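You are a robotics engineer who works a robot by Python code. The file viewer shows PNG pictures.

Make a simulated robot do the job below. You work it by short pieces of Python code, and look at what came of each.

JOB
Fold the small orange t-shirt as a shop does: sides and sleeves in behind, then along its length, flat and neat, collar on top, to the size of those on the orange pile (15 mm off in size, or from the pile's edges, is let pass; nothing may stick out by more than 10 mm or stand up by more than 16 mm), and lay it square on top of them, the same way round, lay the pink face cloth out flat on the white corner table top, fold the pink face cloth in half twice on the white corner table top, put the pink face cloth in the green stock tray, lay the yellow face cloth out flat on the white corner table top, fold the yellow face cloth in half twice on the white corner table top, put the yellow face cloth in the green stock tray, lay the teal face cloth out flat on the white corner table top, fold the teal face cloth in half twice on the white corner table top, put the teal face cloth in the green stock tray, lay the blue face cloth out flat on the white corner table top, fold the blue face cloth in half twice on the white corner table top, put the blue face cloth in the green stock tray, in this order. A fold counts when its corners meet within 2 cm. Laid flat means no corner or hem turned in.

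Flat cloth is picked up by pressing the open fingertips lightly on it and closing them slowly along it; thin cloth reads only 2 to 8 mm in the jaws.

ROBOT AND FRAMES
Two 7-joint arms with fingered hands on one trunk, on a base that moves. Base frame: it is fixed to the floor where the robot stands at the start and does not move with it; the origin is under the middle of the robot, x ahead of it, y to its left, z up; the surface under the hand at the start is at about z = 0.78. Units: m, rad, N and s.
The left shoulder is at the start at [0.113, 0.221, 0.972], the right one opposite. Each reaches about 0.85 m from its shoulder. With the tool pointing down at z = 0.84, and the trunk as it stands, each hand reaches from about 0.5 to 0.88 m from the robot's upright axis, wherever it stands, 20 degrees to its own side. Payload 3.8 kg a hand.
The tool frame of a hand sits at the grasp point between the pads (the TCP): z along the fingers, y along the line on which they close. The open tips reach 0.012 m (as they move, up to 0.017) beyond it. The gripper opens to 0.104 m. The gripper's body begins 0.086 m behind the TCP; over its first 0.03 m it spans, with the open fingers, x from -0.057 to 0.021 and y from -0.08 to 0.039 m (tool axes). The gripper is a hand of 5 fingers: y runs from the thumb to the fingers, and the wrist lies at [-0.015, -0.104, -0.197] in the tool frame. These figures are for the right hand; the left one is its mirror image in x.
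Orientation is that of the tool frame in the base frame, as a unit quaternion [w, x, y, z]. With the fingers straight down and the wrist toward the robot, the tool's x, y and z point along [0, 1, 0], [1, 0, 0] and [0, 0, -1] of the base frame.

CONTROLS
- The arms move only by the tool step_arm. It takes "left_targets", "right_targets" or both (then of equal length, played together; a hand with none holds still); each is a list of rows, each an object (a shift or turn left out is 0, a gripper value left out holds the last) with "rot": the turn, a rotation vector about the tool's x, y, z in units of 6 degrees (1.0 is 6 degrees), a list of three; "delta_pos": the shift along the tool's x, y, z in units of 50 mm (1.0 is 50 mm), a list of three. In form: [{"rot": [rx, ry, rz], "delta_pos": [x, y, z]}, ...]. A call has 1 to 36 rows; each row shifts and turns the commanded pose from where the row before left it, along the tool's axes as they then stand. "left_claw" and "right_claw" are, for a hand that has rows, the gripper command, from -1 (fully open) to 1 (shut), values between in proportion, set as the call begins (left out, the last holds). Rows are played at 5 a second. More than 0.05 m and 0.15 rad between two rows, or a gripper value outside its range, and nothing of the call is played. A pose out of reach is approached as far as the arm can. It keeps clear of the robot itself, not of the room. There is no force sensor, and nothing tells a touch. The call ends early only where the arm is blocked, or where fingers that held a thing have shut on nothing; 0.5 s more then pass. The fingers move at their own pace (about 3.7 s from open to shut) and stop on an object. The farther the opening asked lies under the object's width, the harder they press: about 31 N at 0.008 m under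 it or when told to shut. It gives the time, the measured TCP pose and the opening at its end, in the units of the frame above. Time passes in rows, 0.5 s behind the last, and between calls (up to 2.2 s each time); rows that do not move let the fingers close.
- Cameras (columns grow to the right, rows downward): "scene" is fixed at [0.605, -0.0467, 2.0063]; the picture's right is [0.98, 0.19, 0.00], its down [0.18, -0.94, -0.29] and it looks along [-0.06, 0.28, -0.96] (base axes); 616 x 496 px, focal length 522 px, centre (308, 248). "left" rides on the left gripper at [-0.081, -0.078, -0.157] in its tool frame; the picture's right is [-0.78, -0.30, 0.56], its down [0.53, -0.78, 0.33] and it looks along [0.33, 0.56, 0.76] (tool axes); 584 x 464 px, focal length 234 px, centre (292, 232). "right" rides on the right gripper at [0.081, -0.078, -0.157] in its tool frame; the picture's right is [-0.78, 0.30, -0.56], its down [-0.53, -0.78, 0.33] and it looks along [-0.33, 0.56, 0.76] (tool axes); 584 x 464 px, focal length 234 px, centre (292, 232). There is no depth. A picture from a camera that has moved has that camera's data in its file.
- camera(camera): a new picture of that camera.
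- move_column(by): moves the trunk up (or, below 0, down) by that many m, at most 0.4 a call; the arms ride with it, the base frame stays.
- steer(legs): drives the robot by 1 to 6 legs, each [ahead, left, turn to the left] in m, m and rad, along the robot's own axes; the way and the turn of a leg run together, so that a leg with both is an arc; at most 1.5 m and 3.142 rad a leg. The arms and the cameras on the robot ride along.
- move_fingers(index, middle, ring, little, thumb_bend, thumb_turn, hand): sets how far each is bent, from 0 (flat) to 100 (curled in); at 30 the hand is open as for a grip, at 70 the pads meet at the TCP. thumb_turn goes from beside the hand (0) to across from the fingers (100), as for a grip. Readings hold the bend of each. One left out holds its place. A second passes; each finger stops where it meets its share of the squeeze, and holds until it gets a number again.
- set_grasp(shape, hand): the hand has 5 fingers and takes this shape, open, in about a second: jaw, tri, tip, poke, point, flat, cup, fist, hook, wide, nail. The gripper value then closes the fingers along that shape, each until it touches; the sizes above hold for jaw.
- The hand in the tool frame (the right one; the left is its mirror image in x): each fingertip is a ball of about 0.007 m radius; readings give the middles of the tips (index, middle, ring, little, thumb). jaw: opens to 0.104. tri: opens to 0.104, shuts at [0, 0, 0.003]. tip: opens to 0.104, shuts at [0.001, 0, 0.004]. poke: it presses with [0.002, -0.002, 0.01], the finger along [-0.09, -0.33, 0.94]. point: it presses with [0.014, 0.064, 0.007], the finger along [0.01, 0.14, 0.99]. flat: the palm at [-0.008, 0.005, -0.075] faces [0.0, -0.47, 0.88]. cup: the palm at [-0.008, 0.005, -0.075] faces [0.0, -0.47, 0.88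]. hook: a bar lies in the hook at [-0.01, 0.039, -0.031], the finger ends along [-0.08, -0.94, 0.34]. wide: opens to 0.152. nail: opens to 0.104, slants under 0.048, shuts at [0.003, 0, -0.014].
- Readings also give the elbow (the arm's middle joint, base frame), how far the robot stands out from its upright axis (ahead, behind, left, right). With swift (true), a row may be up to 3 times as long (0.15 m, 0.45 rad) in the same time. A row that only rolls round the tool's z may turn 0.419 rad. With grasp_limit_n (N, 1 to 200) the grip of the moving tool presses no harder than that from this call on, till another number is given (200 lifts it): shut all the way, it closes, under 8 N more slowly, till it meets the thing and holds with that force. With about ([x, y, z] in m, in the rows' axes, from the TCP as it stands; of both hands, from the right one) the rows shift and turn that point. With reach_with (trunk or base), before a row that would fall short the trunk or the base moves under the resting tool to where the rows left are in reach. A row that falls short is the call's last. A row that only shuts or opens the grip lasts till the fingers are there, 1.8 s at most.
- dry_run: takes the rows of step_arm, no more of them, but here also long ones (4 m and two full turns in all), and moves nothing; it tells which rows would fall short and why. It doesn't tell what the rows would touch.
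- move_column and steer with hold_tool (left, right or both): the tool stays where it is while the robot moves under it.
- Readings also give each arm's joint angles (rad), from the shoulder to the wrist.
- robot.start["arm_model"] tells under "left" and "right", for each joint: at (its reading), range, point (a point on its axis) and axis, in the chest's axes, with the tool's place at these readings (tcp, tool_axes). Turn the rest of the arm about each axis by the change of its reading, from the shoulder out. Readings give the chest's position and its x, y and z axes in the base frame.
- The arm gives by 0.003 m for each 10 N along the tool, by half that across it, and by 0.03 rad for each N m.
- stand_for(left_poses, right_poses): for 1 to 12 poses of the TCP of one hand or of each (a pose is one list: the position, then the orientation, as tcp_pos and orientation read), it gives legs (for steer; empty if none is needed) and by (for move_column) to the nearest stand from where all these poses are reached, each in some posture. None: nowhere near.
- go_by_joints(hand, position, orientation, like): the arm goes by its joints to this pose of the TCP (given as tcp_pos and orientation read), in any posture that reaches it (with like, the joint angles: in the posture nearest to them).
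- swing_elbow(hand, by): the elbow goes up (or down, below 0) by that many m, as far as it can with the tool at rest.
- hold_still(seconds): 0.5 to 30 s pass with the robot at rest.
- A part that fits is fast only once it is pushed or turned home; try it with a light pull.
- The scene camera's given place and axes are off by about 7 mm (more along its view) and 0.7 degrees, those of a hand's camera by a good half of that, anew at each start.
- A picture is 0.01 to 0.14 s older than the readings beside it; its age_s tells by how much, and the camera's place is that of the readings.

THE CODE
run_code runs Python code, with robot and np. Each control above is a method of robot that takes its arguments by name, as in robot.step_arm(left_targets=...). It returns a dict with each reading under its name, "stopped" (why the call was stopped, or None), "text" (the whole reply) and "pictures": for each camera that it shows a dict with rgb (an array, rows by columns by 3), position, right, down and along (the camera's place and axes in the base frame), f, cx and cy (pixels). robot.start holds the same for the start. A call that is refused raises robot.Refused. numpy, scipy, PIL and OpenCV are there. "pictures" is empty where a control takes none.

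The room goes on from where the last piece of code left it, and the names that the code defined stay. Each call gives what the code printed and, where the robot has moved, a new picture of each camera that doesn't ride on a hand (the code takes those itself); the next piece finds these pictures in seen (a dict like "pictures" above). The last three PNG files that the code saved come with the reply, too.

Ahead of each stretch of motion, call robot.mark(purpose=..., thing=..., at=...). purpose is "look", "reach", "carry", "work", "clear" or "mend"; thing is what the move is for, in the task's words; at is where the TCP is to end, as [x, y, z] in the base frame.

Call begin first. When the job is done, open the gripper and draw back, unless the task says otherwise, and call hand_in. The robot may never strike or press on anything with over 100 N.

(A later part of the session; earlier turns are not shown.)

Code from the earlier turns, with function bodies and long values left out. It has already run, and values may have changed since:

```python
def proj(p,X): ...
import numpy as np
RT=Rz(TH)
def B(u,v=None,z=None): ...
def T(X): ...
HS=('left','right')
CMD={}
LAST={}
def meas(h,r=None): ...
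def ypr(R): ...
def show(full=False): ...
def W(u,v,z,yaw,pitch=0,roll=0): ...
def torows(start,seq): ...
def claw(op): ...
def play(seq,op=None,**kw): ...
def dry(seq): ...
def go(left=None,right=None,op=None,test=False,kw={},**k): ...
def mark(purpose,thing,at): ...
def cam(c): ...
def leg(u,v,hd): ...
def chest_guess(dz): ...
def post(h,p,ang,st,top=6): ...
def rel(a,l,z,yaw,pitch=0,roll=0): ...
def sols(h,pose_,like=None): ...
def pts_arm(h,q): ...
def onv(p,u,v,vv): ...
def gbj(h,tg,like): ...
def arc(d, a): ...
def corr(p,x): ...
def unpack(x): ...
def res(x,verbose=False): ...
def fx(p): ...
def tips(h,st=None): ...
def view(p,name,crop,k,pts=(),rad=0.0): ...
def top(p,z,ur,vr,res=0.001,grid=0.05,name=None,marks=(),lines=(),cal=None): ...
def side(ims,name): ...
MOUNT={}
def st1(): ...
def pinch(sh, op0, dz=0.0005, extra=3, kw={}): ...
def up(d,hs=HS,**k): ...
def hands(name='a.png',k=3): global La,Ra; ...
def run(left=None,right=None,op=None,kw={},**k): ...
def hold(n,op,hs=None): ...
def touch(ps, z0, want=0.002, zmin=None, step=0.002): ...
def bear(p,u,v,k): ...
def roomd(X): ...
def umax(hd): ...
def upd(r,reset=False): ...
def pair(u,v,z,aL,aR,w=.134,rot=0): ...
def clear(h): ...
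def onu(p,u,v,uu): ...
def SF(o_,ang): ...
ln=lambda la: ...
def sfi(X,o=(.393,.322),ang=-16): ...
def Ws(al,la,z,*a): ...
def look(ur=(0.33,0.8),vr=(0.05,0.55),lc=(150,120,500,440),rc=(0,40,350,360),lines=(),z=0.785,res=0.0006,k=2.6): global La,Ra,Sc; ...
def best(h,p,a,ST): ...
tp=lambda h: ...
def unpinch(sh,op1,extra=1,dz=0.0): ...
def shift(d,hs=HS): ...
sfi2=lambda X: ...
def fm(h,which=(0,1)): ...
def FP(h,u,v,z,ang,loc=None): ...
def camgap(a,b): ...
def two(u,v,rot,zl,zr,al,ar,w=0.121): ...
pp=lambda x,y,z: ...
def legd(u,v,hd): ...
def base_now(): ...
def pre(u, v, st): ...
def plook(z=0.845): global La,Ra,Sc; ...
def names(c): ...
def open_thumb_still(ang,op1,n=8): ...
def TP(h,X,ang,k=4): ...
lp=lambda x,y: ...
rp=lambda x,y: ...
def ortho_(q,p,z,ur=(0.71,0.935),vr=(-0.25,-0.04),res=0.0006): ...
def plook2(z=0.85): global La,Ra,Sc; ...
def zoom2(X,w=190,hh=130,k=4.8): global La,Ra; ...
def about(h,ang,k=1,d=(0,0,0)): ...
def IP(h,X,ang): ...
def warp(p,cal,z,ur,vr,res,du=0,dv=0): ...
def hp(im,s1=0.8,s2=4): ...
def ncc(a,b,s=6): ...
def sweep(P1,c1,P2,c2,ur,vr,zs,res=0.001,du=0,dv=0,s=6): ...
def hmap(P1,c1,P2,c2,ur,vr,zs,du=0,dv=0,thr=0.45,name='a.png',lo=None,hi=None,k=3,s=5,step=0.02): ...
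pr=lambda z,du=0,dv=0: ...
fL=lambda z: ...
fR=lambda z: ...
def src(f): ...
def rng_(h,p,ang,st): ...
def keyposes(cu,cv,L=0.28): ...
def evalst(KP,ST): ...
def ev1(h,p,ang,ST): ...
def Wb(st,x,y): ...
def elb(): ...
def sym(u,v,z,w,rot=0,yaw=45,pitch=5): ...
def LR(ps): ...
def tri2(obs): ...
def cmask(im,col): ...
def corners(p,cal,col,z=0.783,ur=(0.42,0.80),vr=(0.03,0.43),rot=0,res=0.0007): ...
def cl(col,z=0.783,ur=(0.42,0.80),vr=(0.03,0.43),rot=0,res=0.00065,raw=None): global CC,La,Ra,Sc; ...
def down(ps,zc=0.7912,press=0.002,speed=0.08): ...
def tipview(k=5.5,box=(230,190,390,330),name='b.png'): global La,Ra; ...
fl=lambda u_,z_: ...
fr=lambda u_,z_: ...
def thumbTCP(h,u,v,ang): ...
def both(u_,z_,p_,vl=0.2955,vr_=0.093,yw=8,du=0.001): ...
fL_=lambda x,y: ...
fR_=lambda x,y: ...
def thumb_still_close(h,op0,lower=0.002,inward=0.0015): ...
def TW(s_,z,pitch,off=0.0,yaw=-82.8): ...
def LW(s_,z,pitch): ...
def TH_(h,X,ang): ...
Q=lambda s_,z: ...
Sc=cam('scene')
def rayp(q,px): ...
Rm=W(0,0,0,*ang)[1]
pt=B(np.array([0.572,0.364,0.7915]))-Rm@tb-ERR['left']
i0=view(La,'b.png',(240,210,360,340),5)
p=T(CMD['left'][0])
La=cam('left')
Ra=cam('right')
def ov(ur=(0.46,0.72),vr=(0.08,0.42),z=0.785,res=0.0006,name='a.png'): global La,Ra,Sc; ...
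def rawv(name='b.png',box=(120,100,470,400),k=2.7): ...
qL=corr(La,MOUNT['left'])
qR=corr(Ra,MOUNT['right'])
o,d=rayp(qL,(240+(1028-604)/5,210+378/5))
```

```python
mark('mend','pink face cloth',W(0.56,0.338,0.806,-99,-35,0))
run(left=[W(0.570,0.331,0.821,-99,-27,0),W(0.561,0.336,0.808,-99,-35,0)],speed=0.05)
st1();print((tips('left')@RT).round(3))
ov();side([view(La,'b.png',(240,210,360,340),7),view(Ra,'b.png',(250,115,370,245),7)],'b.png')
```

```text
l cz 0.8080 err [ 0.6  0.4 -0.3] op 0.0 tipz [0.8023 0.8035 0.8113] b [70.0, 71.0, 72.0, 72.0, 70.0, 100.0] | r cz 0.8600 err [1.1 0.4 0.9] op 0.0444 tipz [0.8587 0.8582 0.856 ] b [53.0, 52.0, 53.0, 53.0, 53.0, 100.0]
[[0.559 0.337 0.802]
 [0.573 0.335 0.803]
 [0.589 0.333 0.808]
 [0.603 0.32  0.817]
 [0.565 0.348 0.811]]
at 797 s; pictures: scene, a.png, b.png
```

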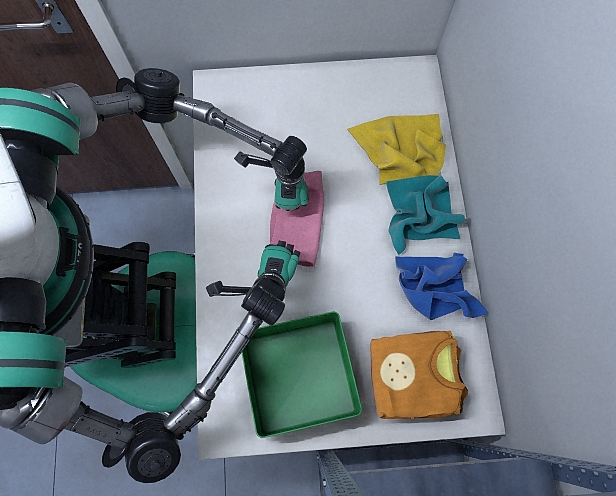

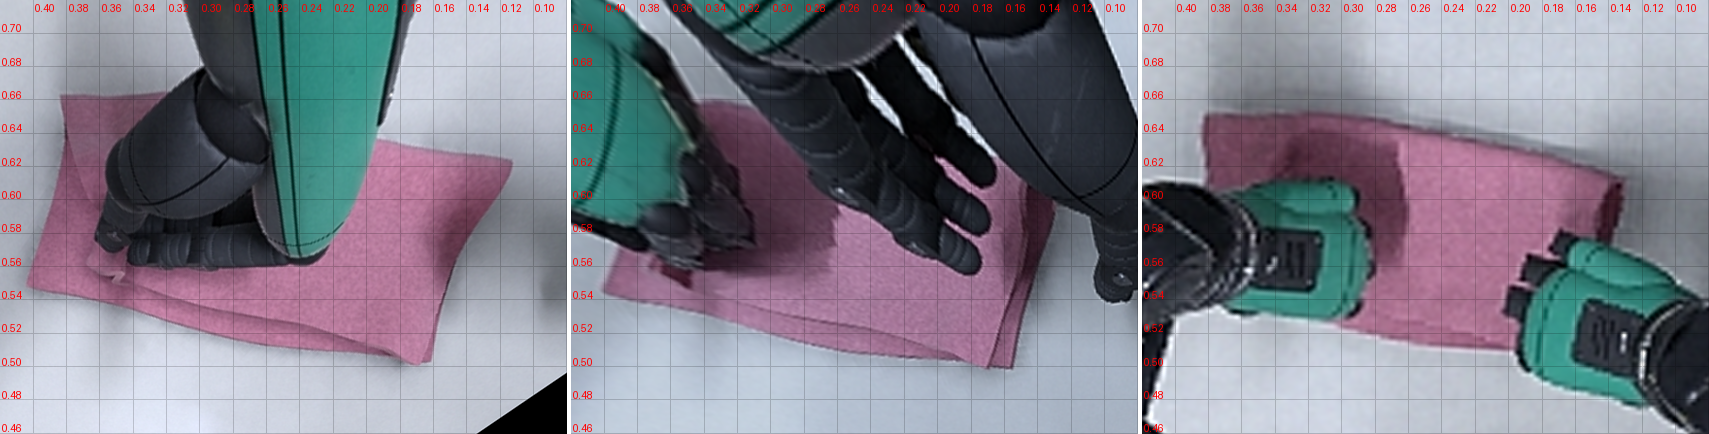

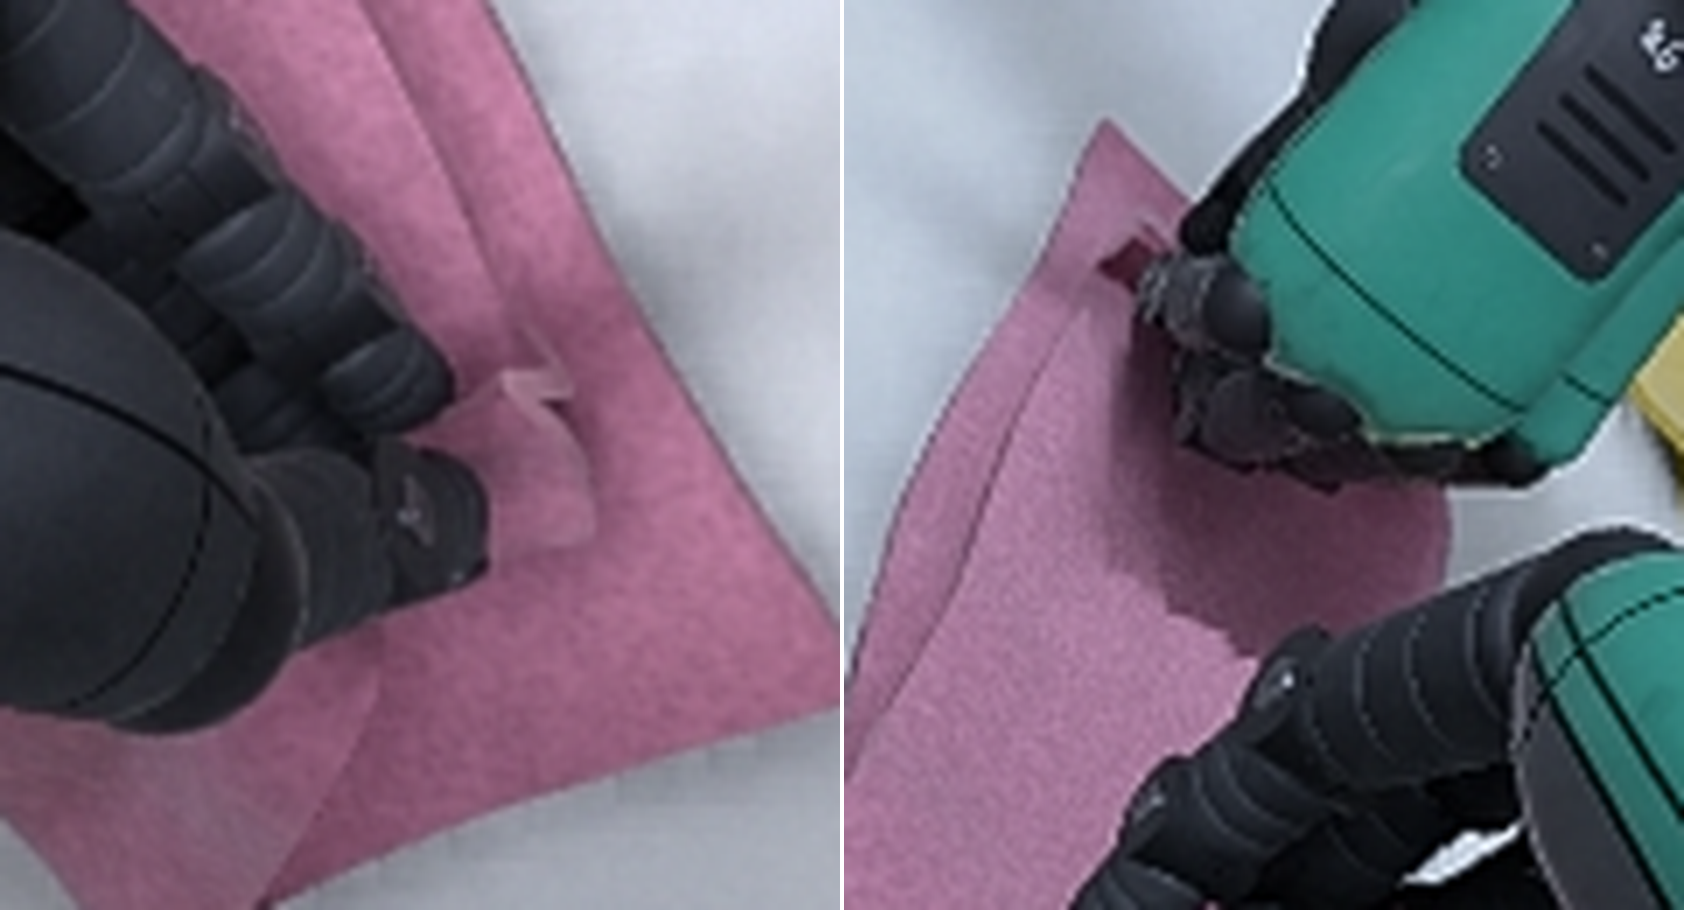

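```python
def unpinch3(h,op1,sg=1,extra=1,d=(0,0,0)):
    # open along the true tool y, so that the fingers (sg=1) or thumb (sg=-1) stay where they are
    n=max(2,int(round((op1-0.003)/0.028*5)));p,Rm=CMD[h]
    return play({h:[(p+(-Rm[:,1]*sg*(op1-0.003)/2+B(np.array(d,float)))*min(1,(i+1)/n),Rm) for i in range(n+extra)]},{h:op1})
unpinch3('left',0.035)
st1();print((tips('left')@RT).round(3))
ov();side([view(La,'b.png',(240,200,360,330),7),view(Ra,'b.png',(250,115,370,245),7)],'b.png')
```

```text
l cz 0.8172 err [ 0.5  1.  -0.9] op 0.0348 tipz [0.7989 0.7983 0.8289] b [56.0, 57.0, 56.0, 57.0, 57.0, 100.0] | r cz 0.8600 err [1.1 0.5 0.9] op 0.0444 tipz [0.8587 0.8582 0.856 ] b [53.0, 52.0, 53.0, 53.0, 53.0, 100.0]
[[0.555 0.332 0.799]
 [0.571 0.33  0.798]
 [0.588 0.326 0.803]
 [0.6   0.314 0.812]
 [0.567 0.373 0.829]]
at 799 s; pictures: scene, a.png, b.png
```

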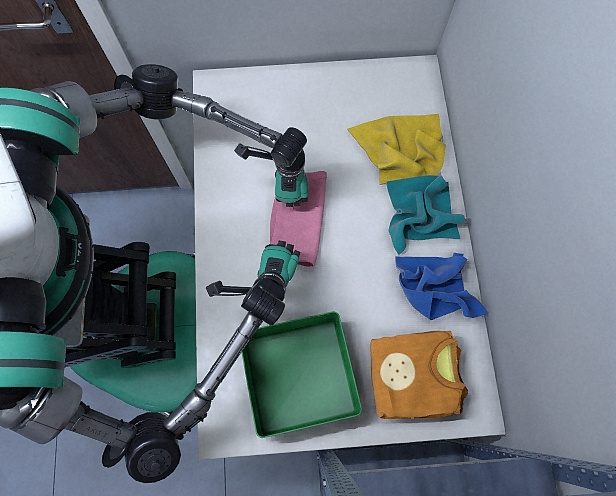

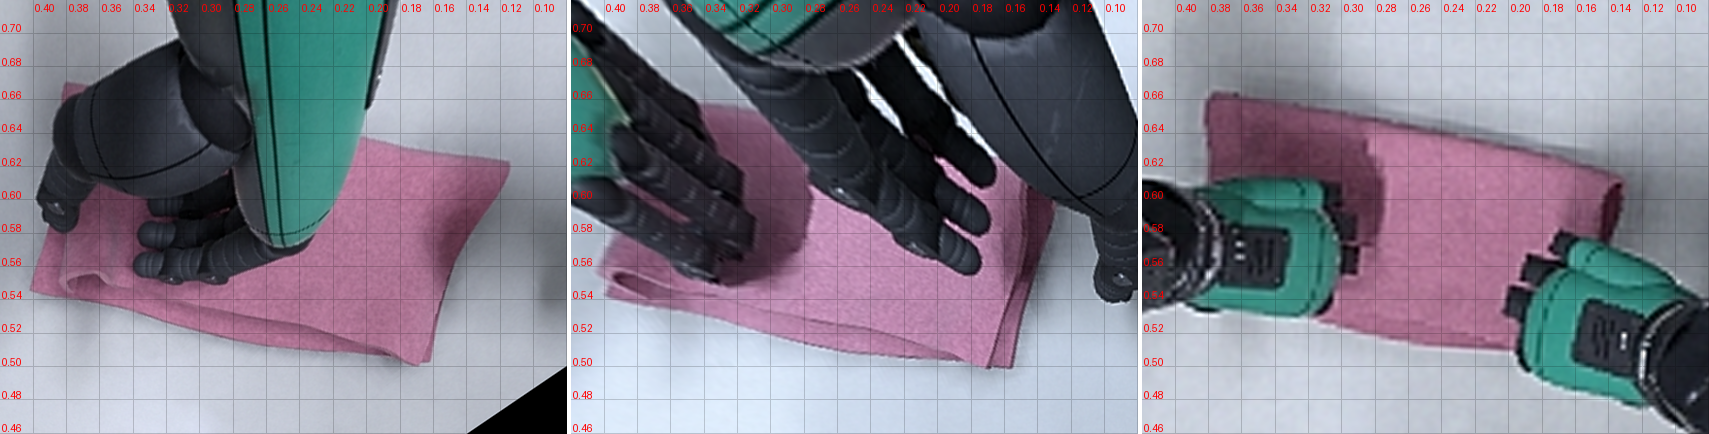

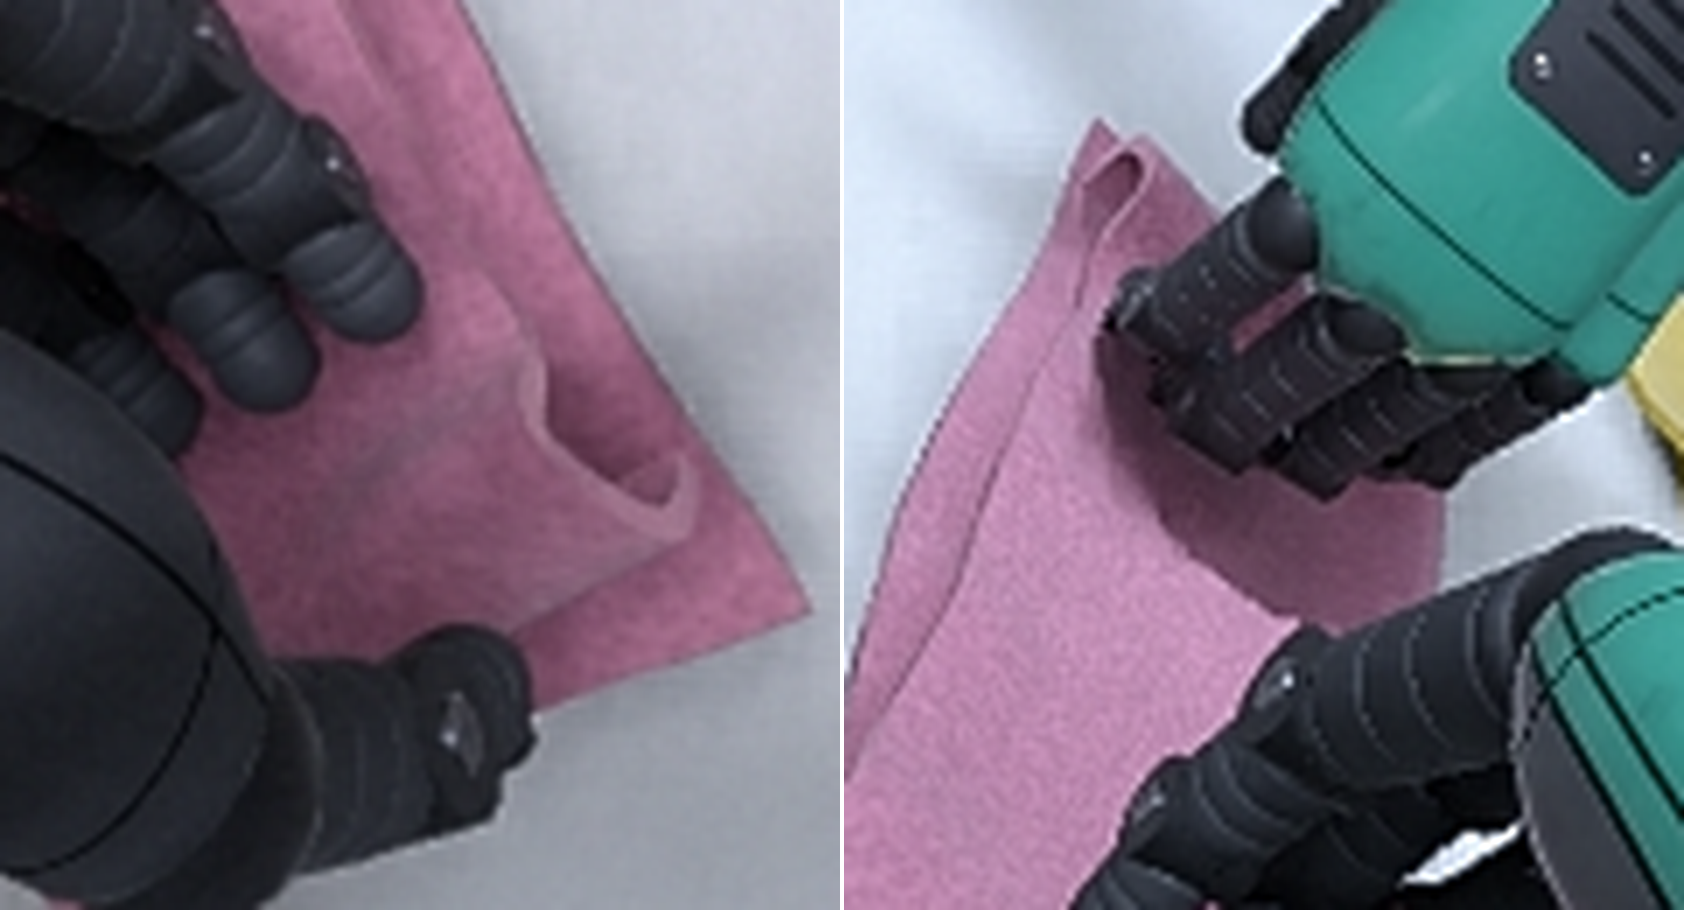

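```python
ERR={h:meas(h)[0]-CMD[h][0] for h in HS}
aL=(-99,18,0);aR=(80,-8,0)
def TB(h,X,ang,op):
    # pose with the thumb ball at X for symmetric opening op
    Rm=W(0,0,0,*ang)[1];return B(np.array(X,float))-Rm@np.array([0,-(op/2+0.0075),0.0045])-ERR[h],Rm
def FB(h,X,ang,op):
    # pose with the point between index and middle balls at X
    Rm=W(0,0,0,*ang)[1];sx=1 if h=='right' else -1;return B(np.array(X,float))-Rm@np.array([-0.0025*sx,(op/2+0.0075),0.0045])-ERR[h],Rm
print(LAST['left_fingertips'],LAST['right_fingertips'])
mark('mend','pink face cloth',TB('left',(0.56,0.398,0.79),aL,0.045))
run(left=[W(0.562,0.356,0.835,-99,-22,0),TB('left',(0.562,0.404,0.822),(-99,8,0),0.045),TB('left',(0.560,0.399,0.795),aL,0.045)],
    right=[W(0.52,0.13,0.84,78,-2,0),FB('right',(0.523,0.182,0.812),aR,0.0445),FB('right',(0.523,0.182,0.799),aR,0.0445)],op={'left':0.045},speed=0.1)
st1();print((tips('left')@RT).round(3),(tips('right')@RT).round(3))
ov();tipview()
```

```text
[[-0.0061, 0.0252, 0.0036], [0.0101, 0.0257, 0.004], [0.028, 0.0243, -0.0003], [0.0417, 0.0273, -0.0133], [0.0004, -0.0262, 0.0029]] [[0.0058, 0.0292, 0.0042], [-0.0105, 0.0298, 0.0048], [-0.0273, 0.0295, -0.0002], [-0.0436, 0.0325, -0.0118], [-0.0001, -0.0305, 0.0028]]
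l cz 0.8094 err [-0.1 -0.1 -0.5] op 0.0435 tipz [0.8144 0.8147 0.796 ] b [53.0, 53.0, 53.0, 53.0, 54.0, 100.0] | r cz 0.8067 err [1.1 0.8 0.8] op 0.0444 tipz [0.7992 0.7985 0.8091] b [53.0, 52.0, 53.0, 53.0, 53.0, 100.0]
[[0.544 0.343 0.814]
 [0.562 0.339 0.815]
 [0.578 0.339 0.818]
 [0.592 0.339 0.832]
 [0.56  0.398 0.796]] [[0.515 0.183 0.799]
 [0.531 0.181 0.799]
 [0.547 0.178 0.803]
 [0.564 0.18  0.815]
 [0.51  0.124 0.809]]
at 801 s; pictures: scene, a.png, b.png
```

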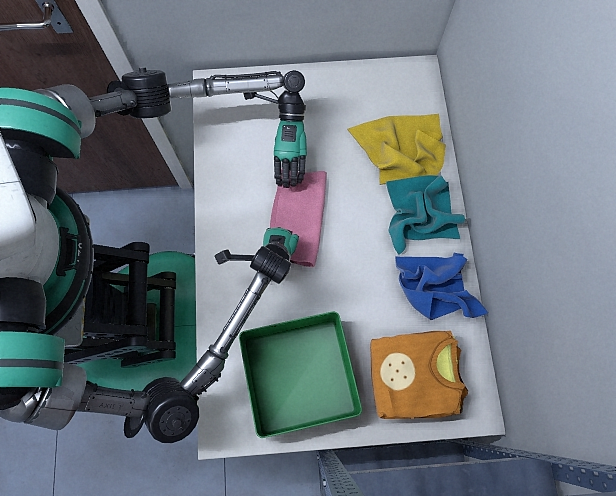

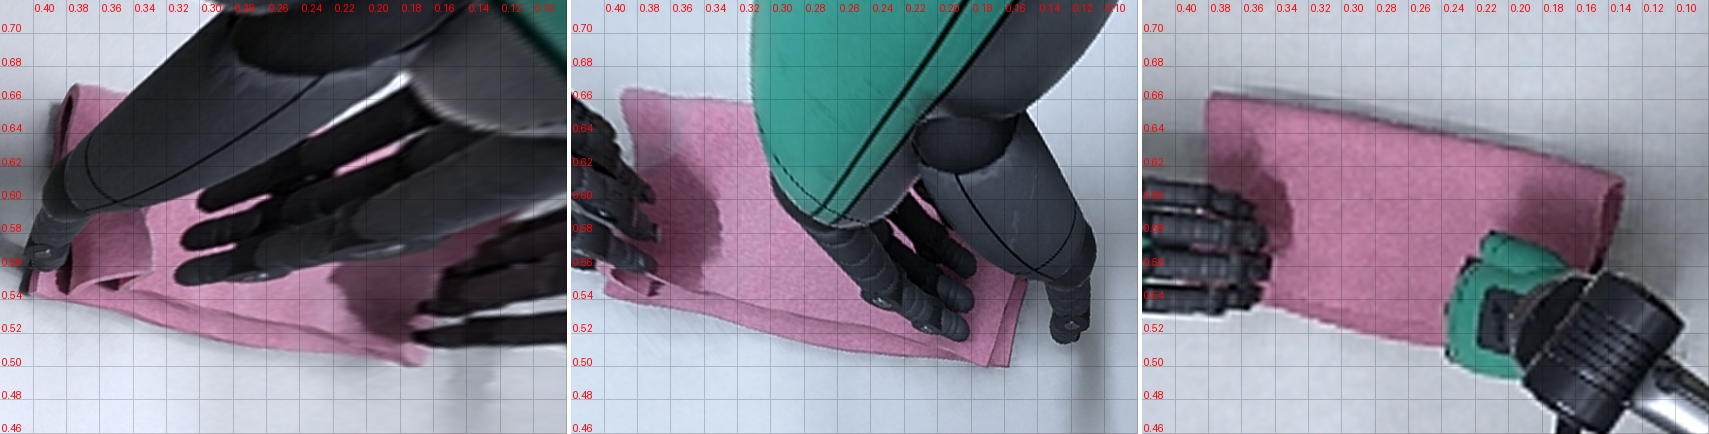

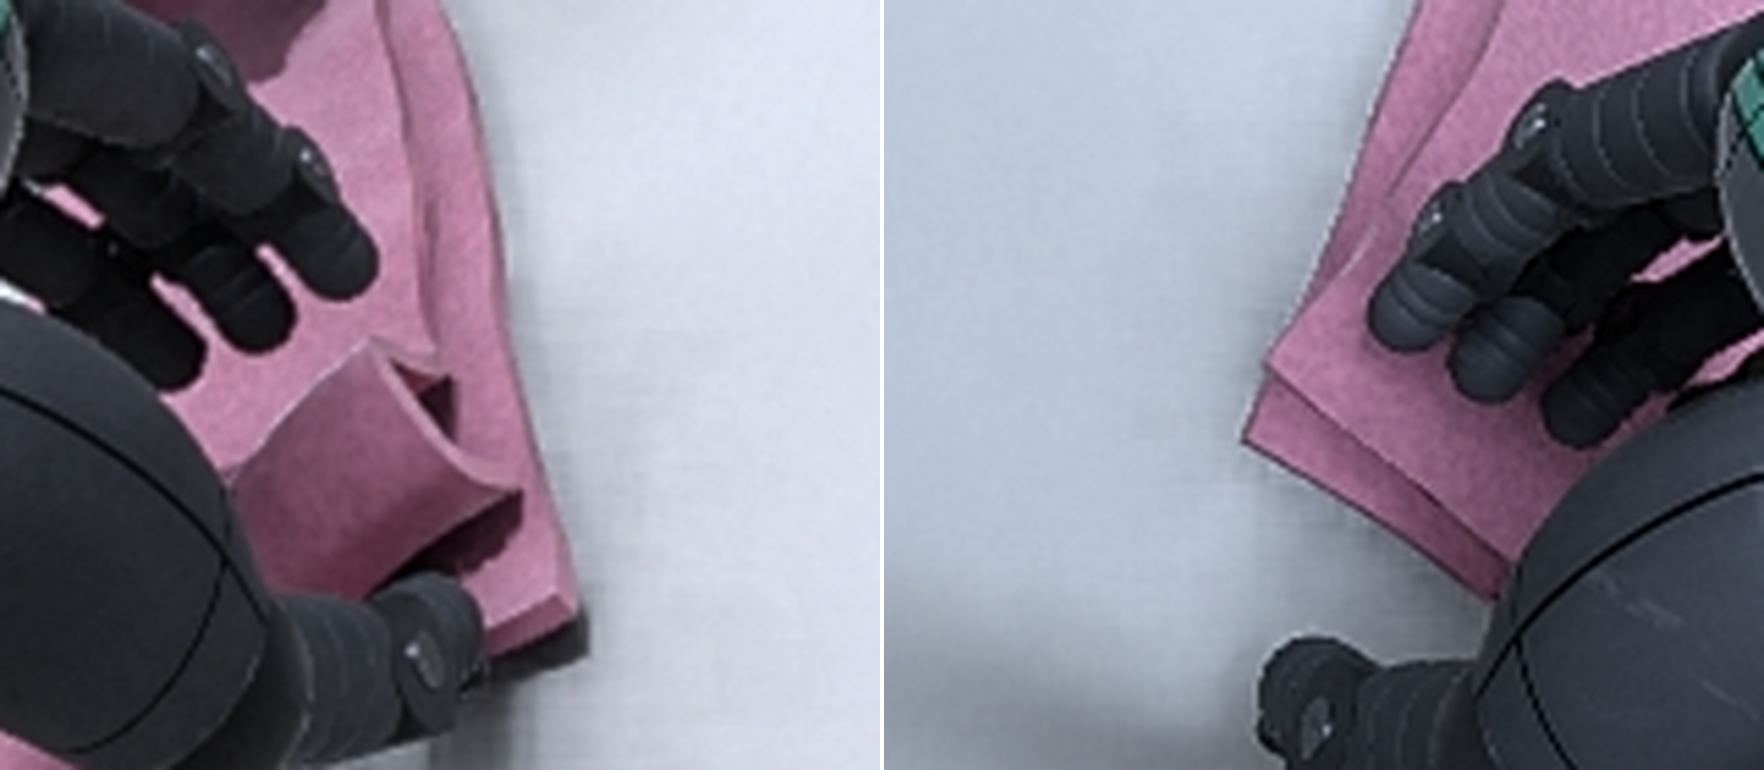

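```python
mark('work','pink face cloth',W(0.514,0.133,0.796,80,-8,0))
pl,Rl=CMD['left'];pr,Rr=CMD['right']
l1=(pl+B(np.array([-0.001,-0.003,-0.0115])),Rl);r1=(pr+B(np.array([0,0,-0.0095])),Rr)
run(left=[l1],right=[r1],speed=0.04);st1()
run(right=[(r1[0]+B(np.array([-0.005,-0.0215,0])),Rr)],speed=0.025);st1()
ov();tipview()
```

```text
l cz 0.7979 err [0.2 0.2 0.3] op 0.0437 tipz [0.8036 0.8039 0.7854] b [53.0, 53.0, 53.0, 53.0, 55.0, 100.0] | r cz 0.7972 err [1.  1.  2.3] op 0.0442 tipz [0.7913 0.7906 0.801 ] b [53.0, 53.0, 53.0, 53.0, 53.0, 100.0]
l cz 0.7979 err [-0.   0.1  0.1] op 0.0454 tipz [0.8034 0.8037 0.7857] b [53.0, 53.0, 53.0, 53.0, 52.0, 100.0] | r cz 0.7972 err [0.9 1.  1.5] op 0.0445 tipz [0.7906 0.7905 0.8001] b [53.0, 53.0, 53.0, 53.0, 53.0, 100.0]
at 803 s; pictures: scene, a.png, b.png
```

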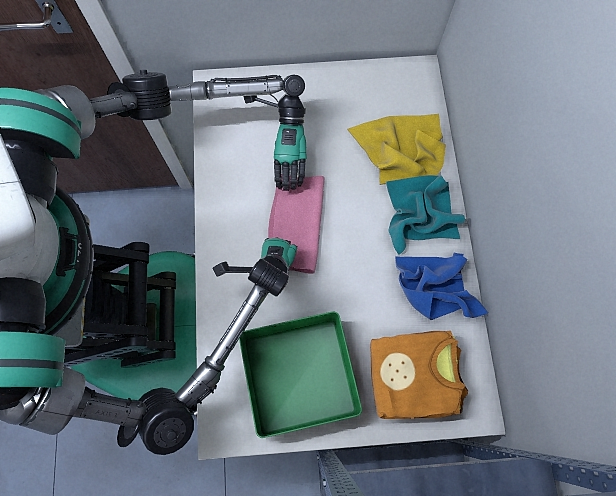

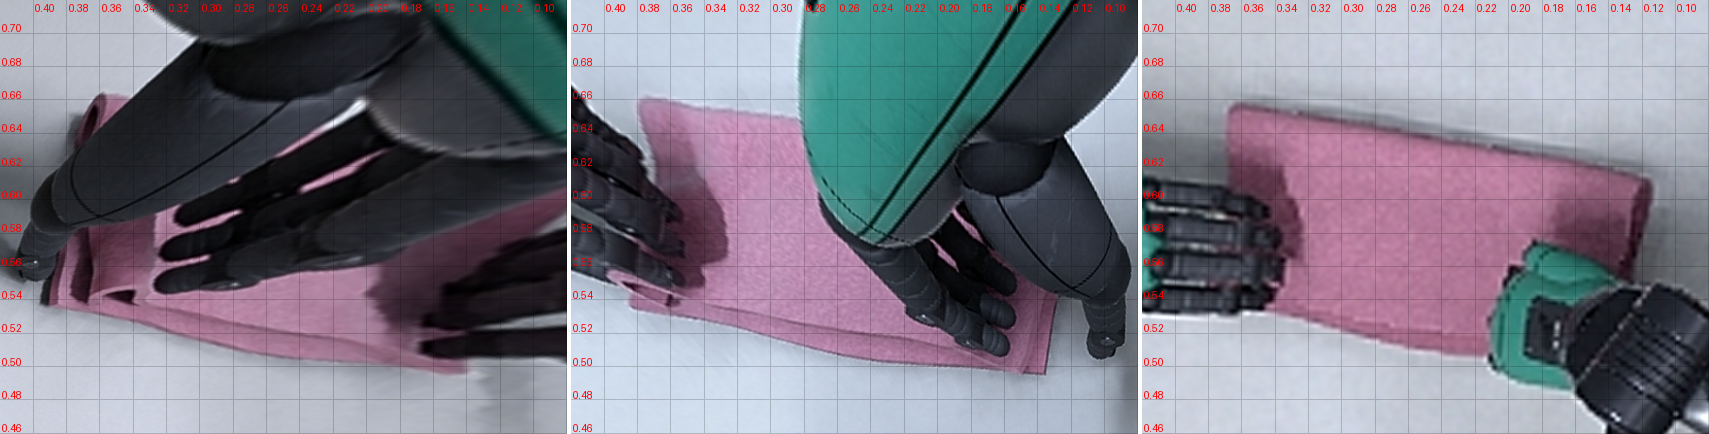

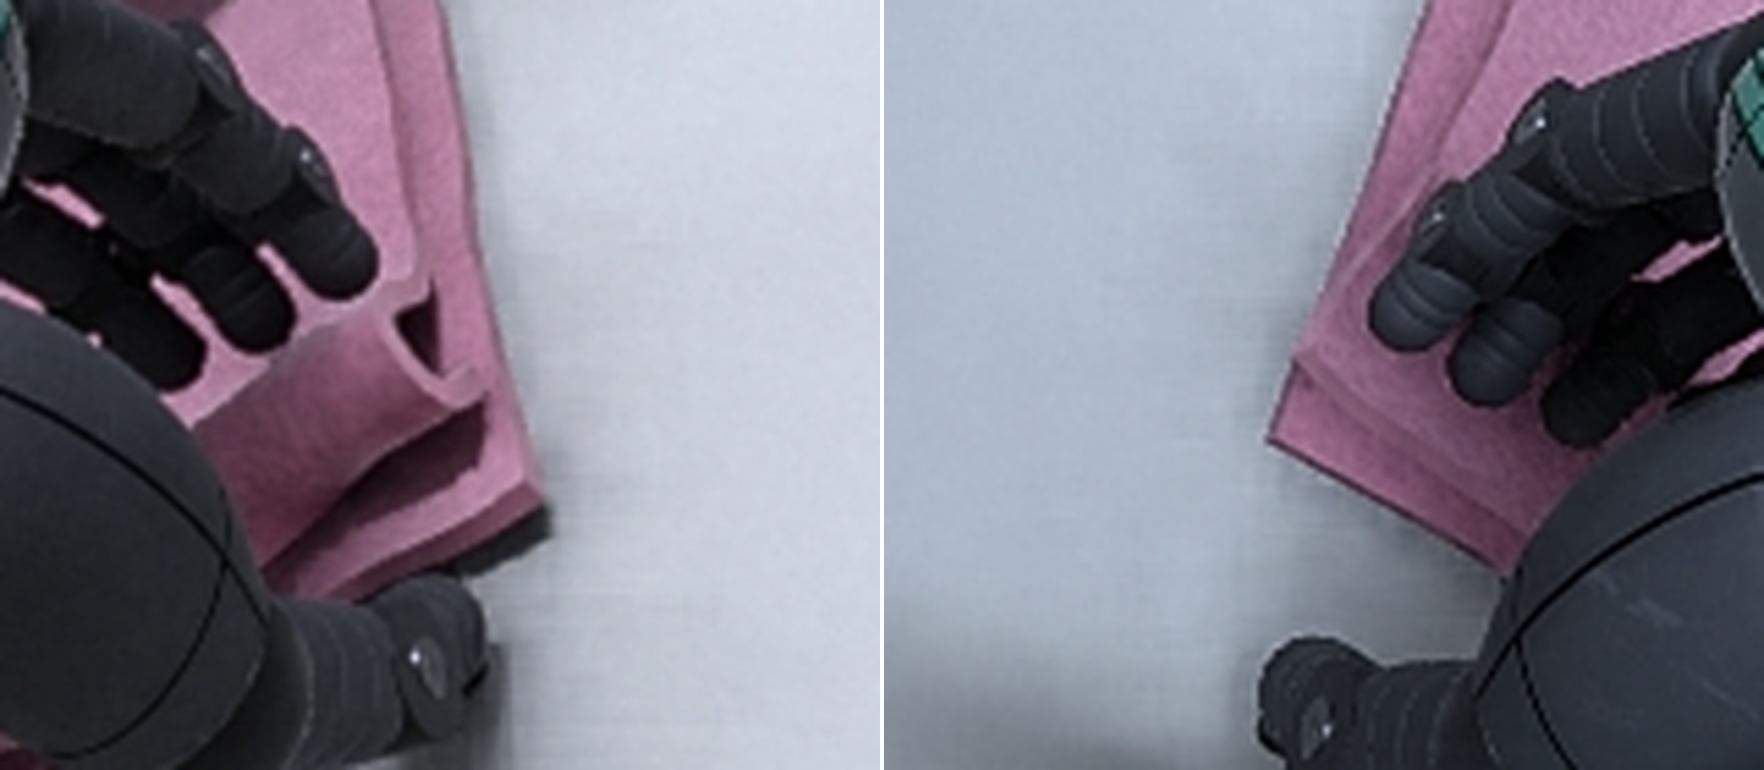

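```python
mark('mend','pink face cloth',W(0.55,0.347,0.797,-99,18,0))
pl,Rl=CMD['left']
run(left=[(pl+B(np.array([0,-0.002,0.01])),Rl),(pl+B(np.array([-0.004,-0.019,0.011])),Rl),(pl+B(np.array([-0.004,-0.0205,-0.001])),Rl)],speed=0.04);st1()
print((tips('left')@RT).round(3))
La=cam('left');i0=view(La,'c.png',(230,190,390,330),5)
pr,Rr=CMD['right']
run(right=[(pr+B(np.array([-0.002,-0.010,0.0003])),Rr)],speed=0.02);st1()
ov();tipview()
```

```text
l cz 0.7969 err [0.4 1.1 1.7] op 0.045 tipz [0.8039 0.8042 0.7873] b [53.0, 53.0, 53.0, 53.0, 52.0, 100.0] | r cz 0.7972 err [0.6 0.8 1.5] op 0.0449 tipz [0.7906 0.7907 0.8001] b [53.0, 53.0, 53.0, 53.0, 53.0, 100.0]
[[0.539 0.32  0.804]
 [0.558 0.317 0.804]
 [0.573 0.317 0.807]
 [0.588 0.316 0.821]
 [0.555 0.375 0.787]]
l cz 0.7969 err [0.1 0.5 2.3] op 0.0435 tipz [0.8045 0.8048 0.7873] b [53.0, 53.0, 53.0, 53.0, 54.0, 100.0] | r cz 0.7975 err [0.8 0.9 1.7] op 0.0457 tipz [0.7912 0.7912 0.8005] b [52.0, 52.0, 53.0, 53.0, 53.0, 100.0]
at 806 s; pictures: scene, c.png, a.png, b.png
```

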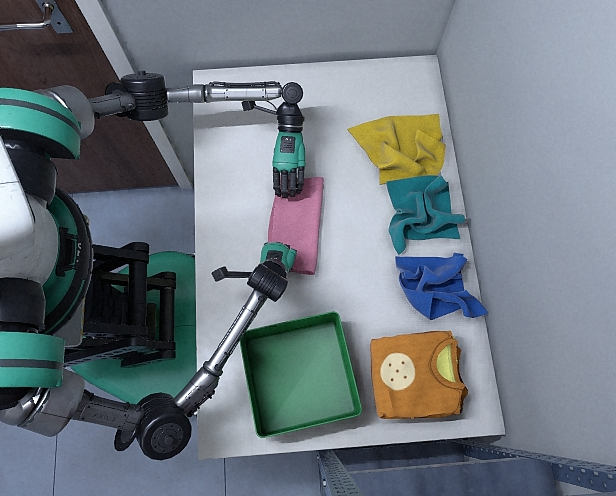

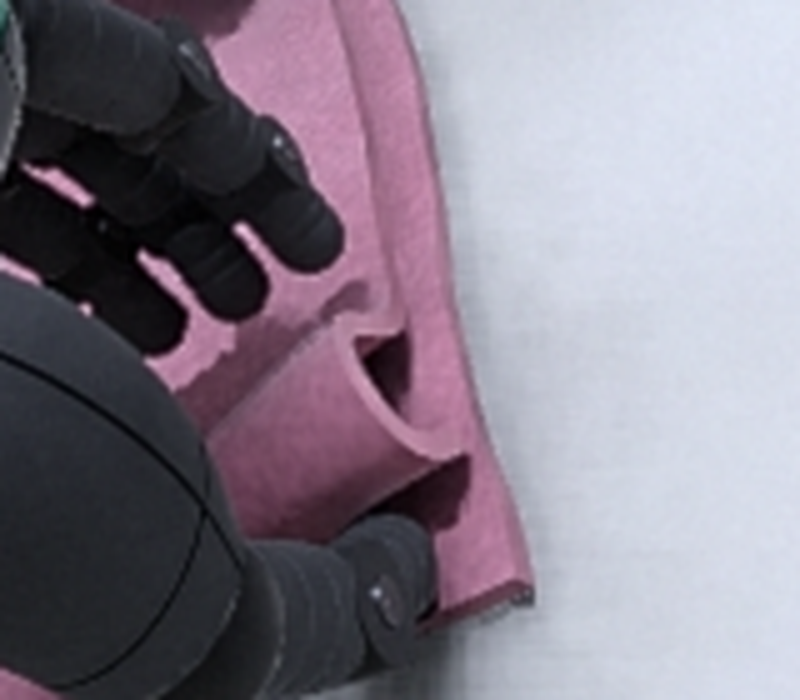

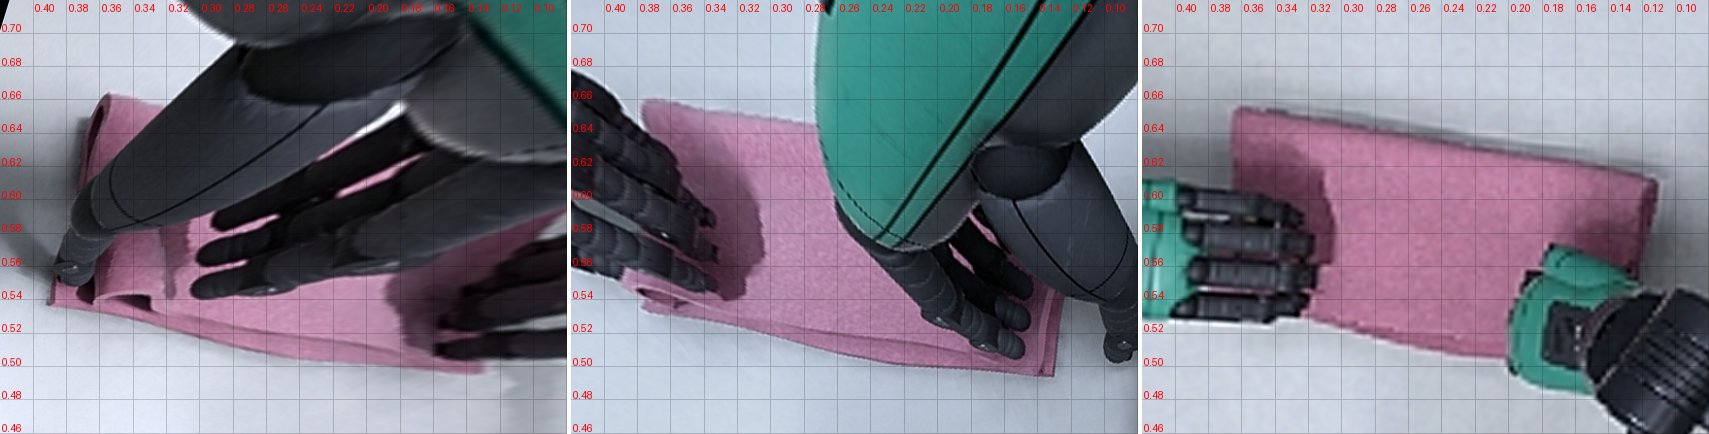

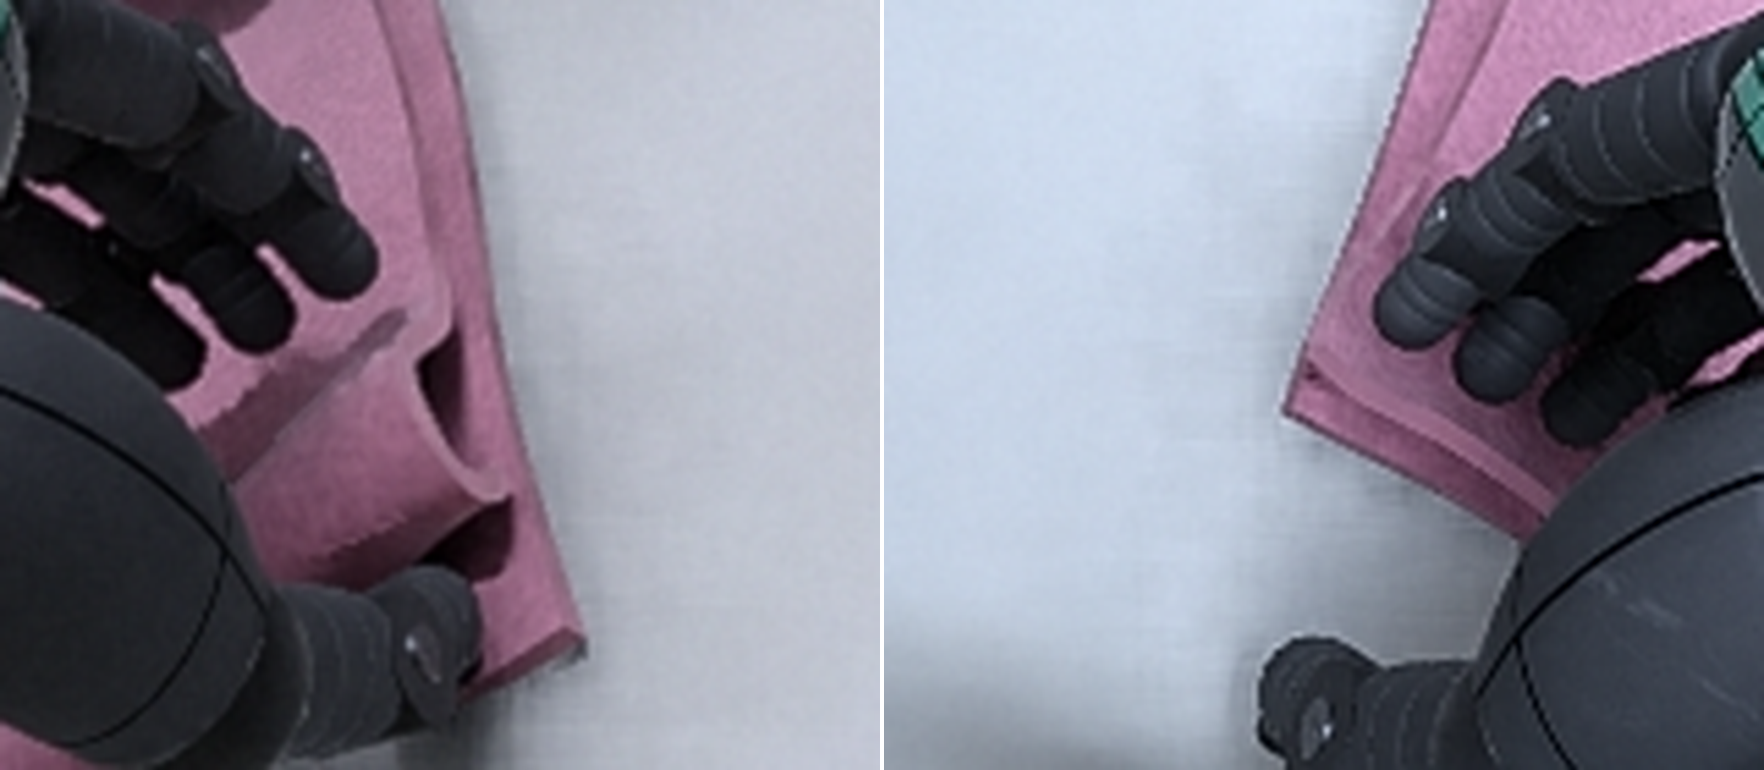

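```python
pr,Rr=CMD['right']
run(right=[(pr+B(np.array([-0.003,-0.0155,0.0])),Rr)],speed=0.02);st1()
ov();tipview()
```

```text
l cz 0.7969 err [ 0.2 -0.5  1.8] op 0.046 tipz [0.804  0.8044 0.7871] b [53.0, 53.0, 53.0, 53.0, 51.0, 100.0] | r cz 0.7975 err [0.8 1.4 1.8] op 0.0442 tipz [0.7915 0.7919 0.8007] b [53.0, 53.0, 53.0, 53.0, 53.0, 100.0]
at 807 s; pictures: scene, a.png, b.png
```

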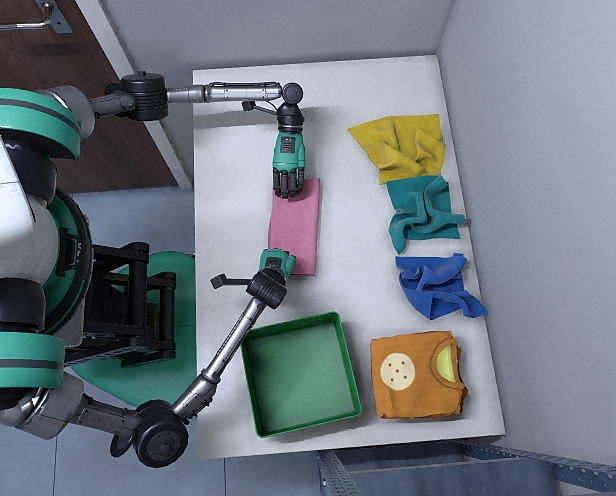

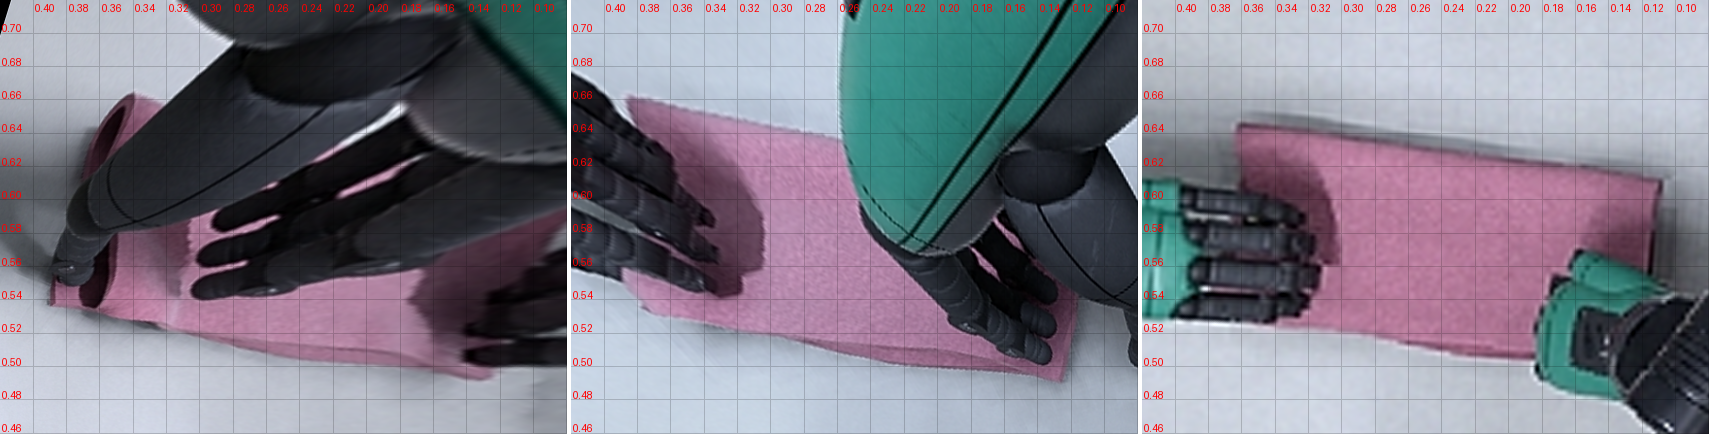

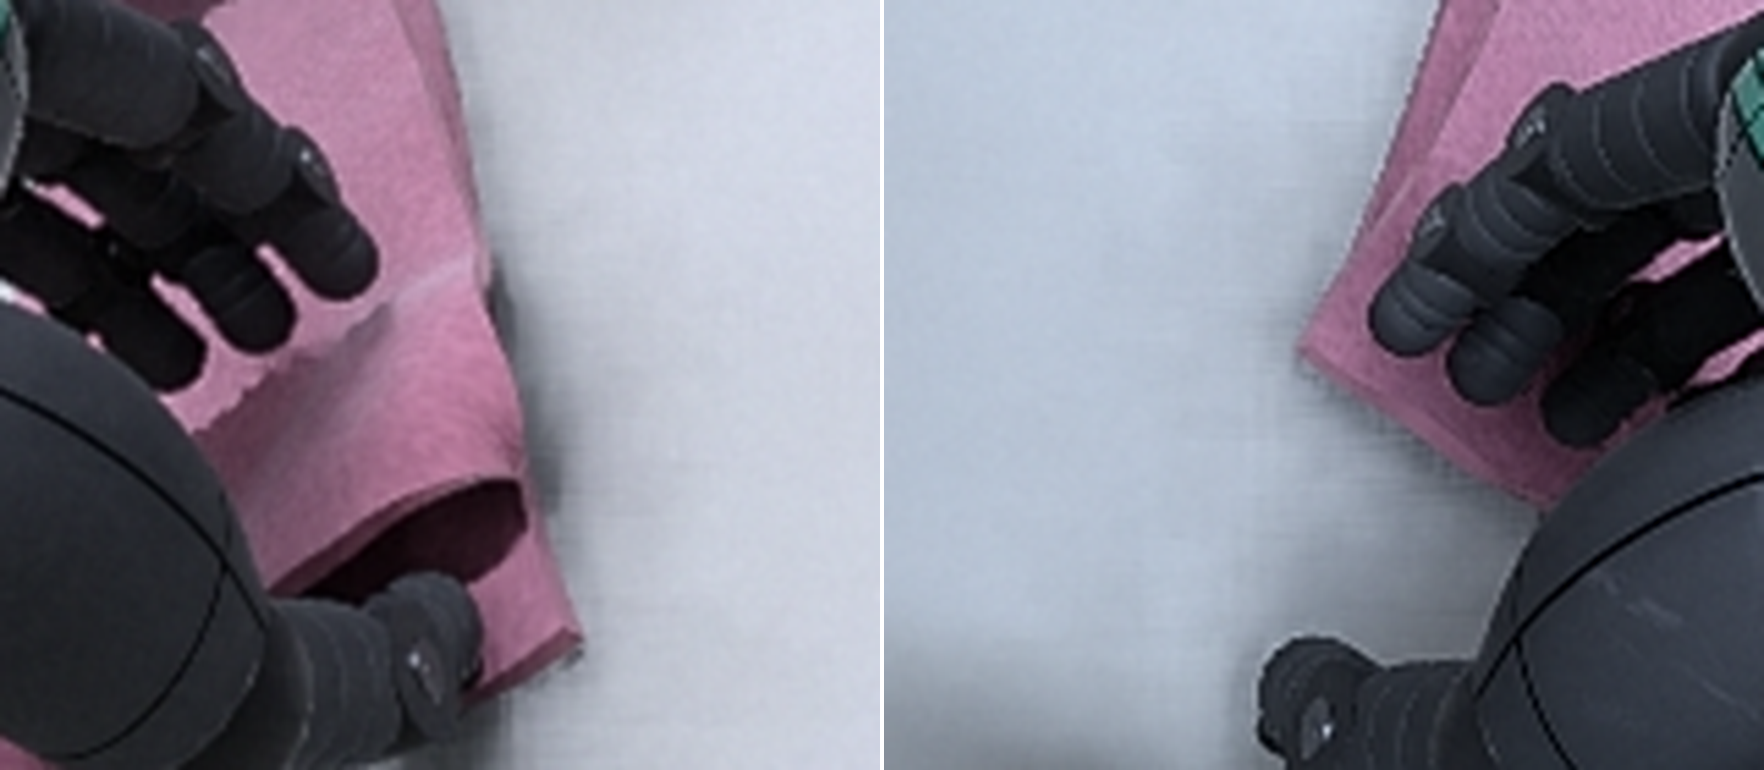

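```python
pr,Rr=CMD['right']
run(right=[(pr+B(np.array([-0.001,-0.008,0.0])),Rr)],speed=0.02)
pr,Rr=CMD['right']
mark('clear','pink face cloth',W(0.49,0.05,0.89,70,4,0))
run(right=[(pr+B(np.array([0,0.001,0.012])),Rr),(pr+B(np.array([0,-0.005,0.04])),Rr),W(0.50,0.07,0.885,76,0,0)],speed=0.08);st1()
ov();rawv()
```

```text
l cz 0.7969 err [ 0.6 -0.3  2.1] op 0.0462 tipz [0.8043 0.8047 0.7869] b [53.0, 53.0, 53.0, 53.0, 51.0, 100.0] | r cz 0.8850 err [1.5 0.9 0.5] op 0.0441 tipz [0.8816 0.8819 0.8827] b [52.0, 53.0, 53.0, 53.0, 53.0, 100.0]
at 811 s; pictures: scene, a.png, b.png
```

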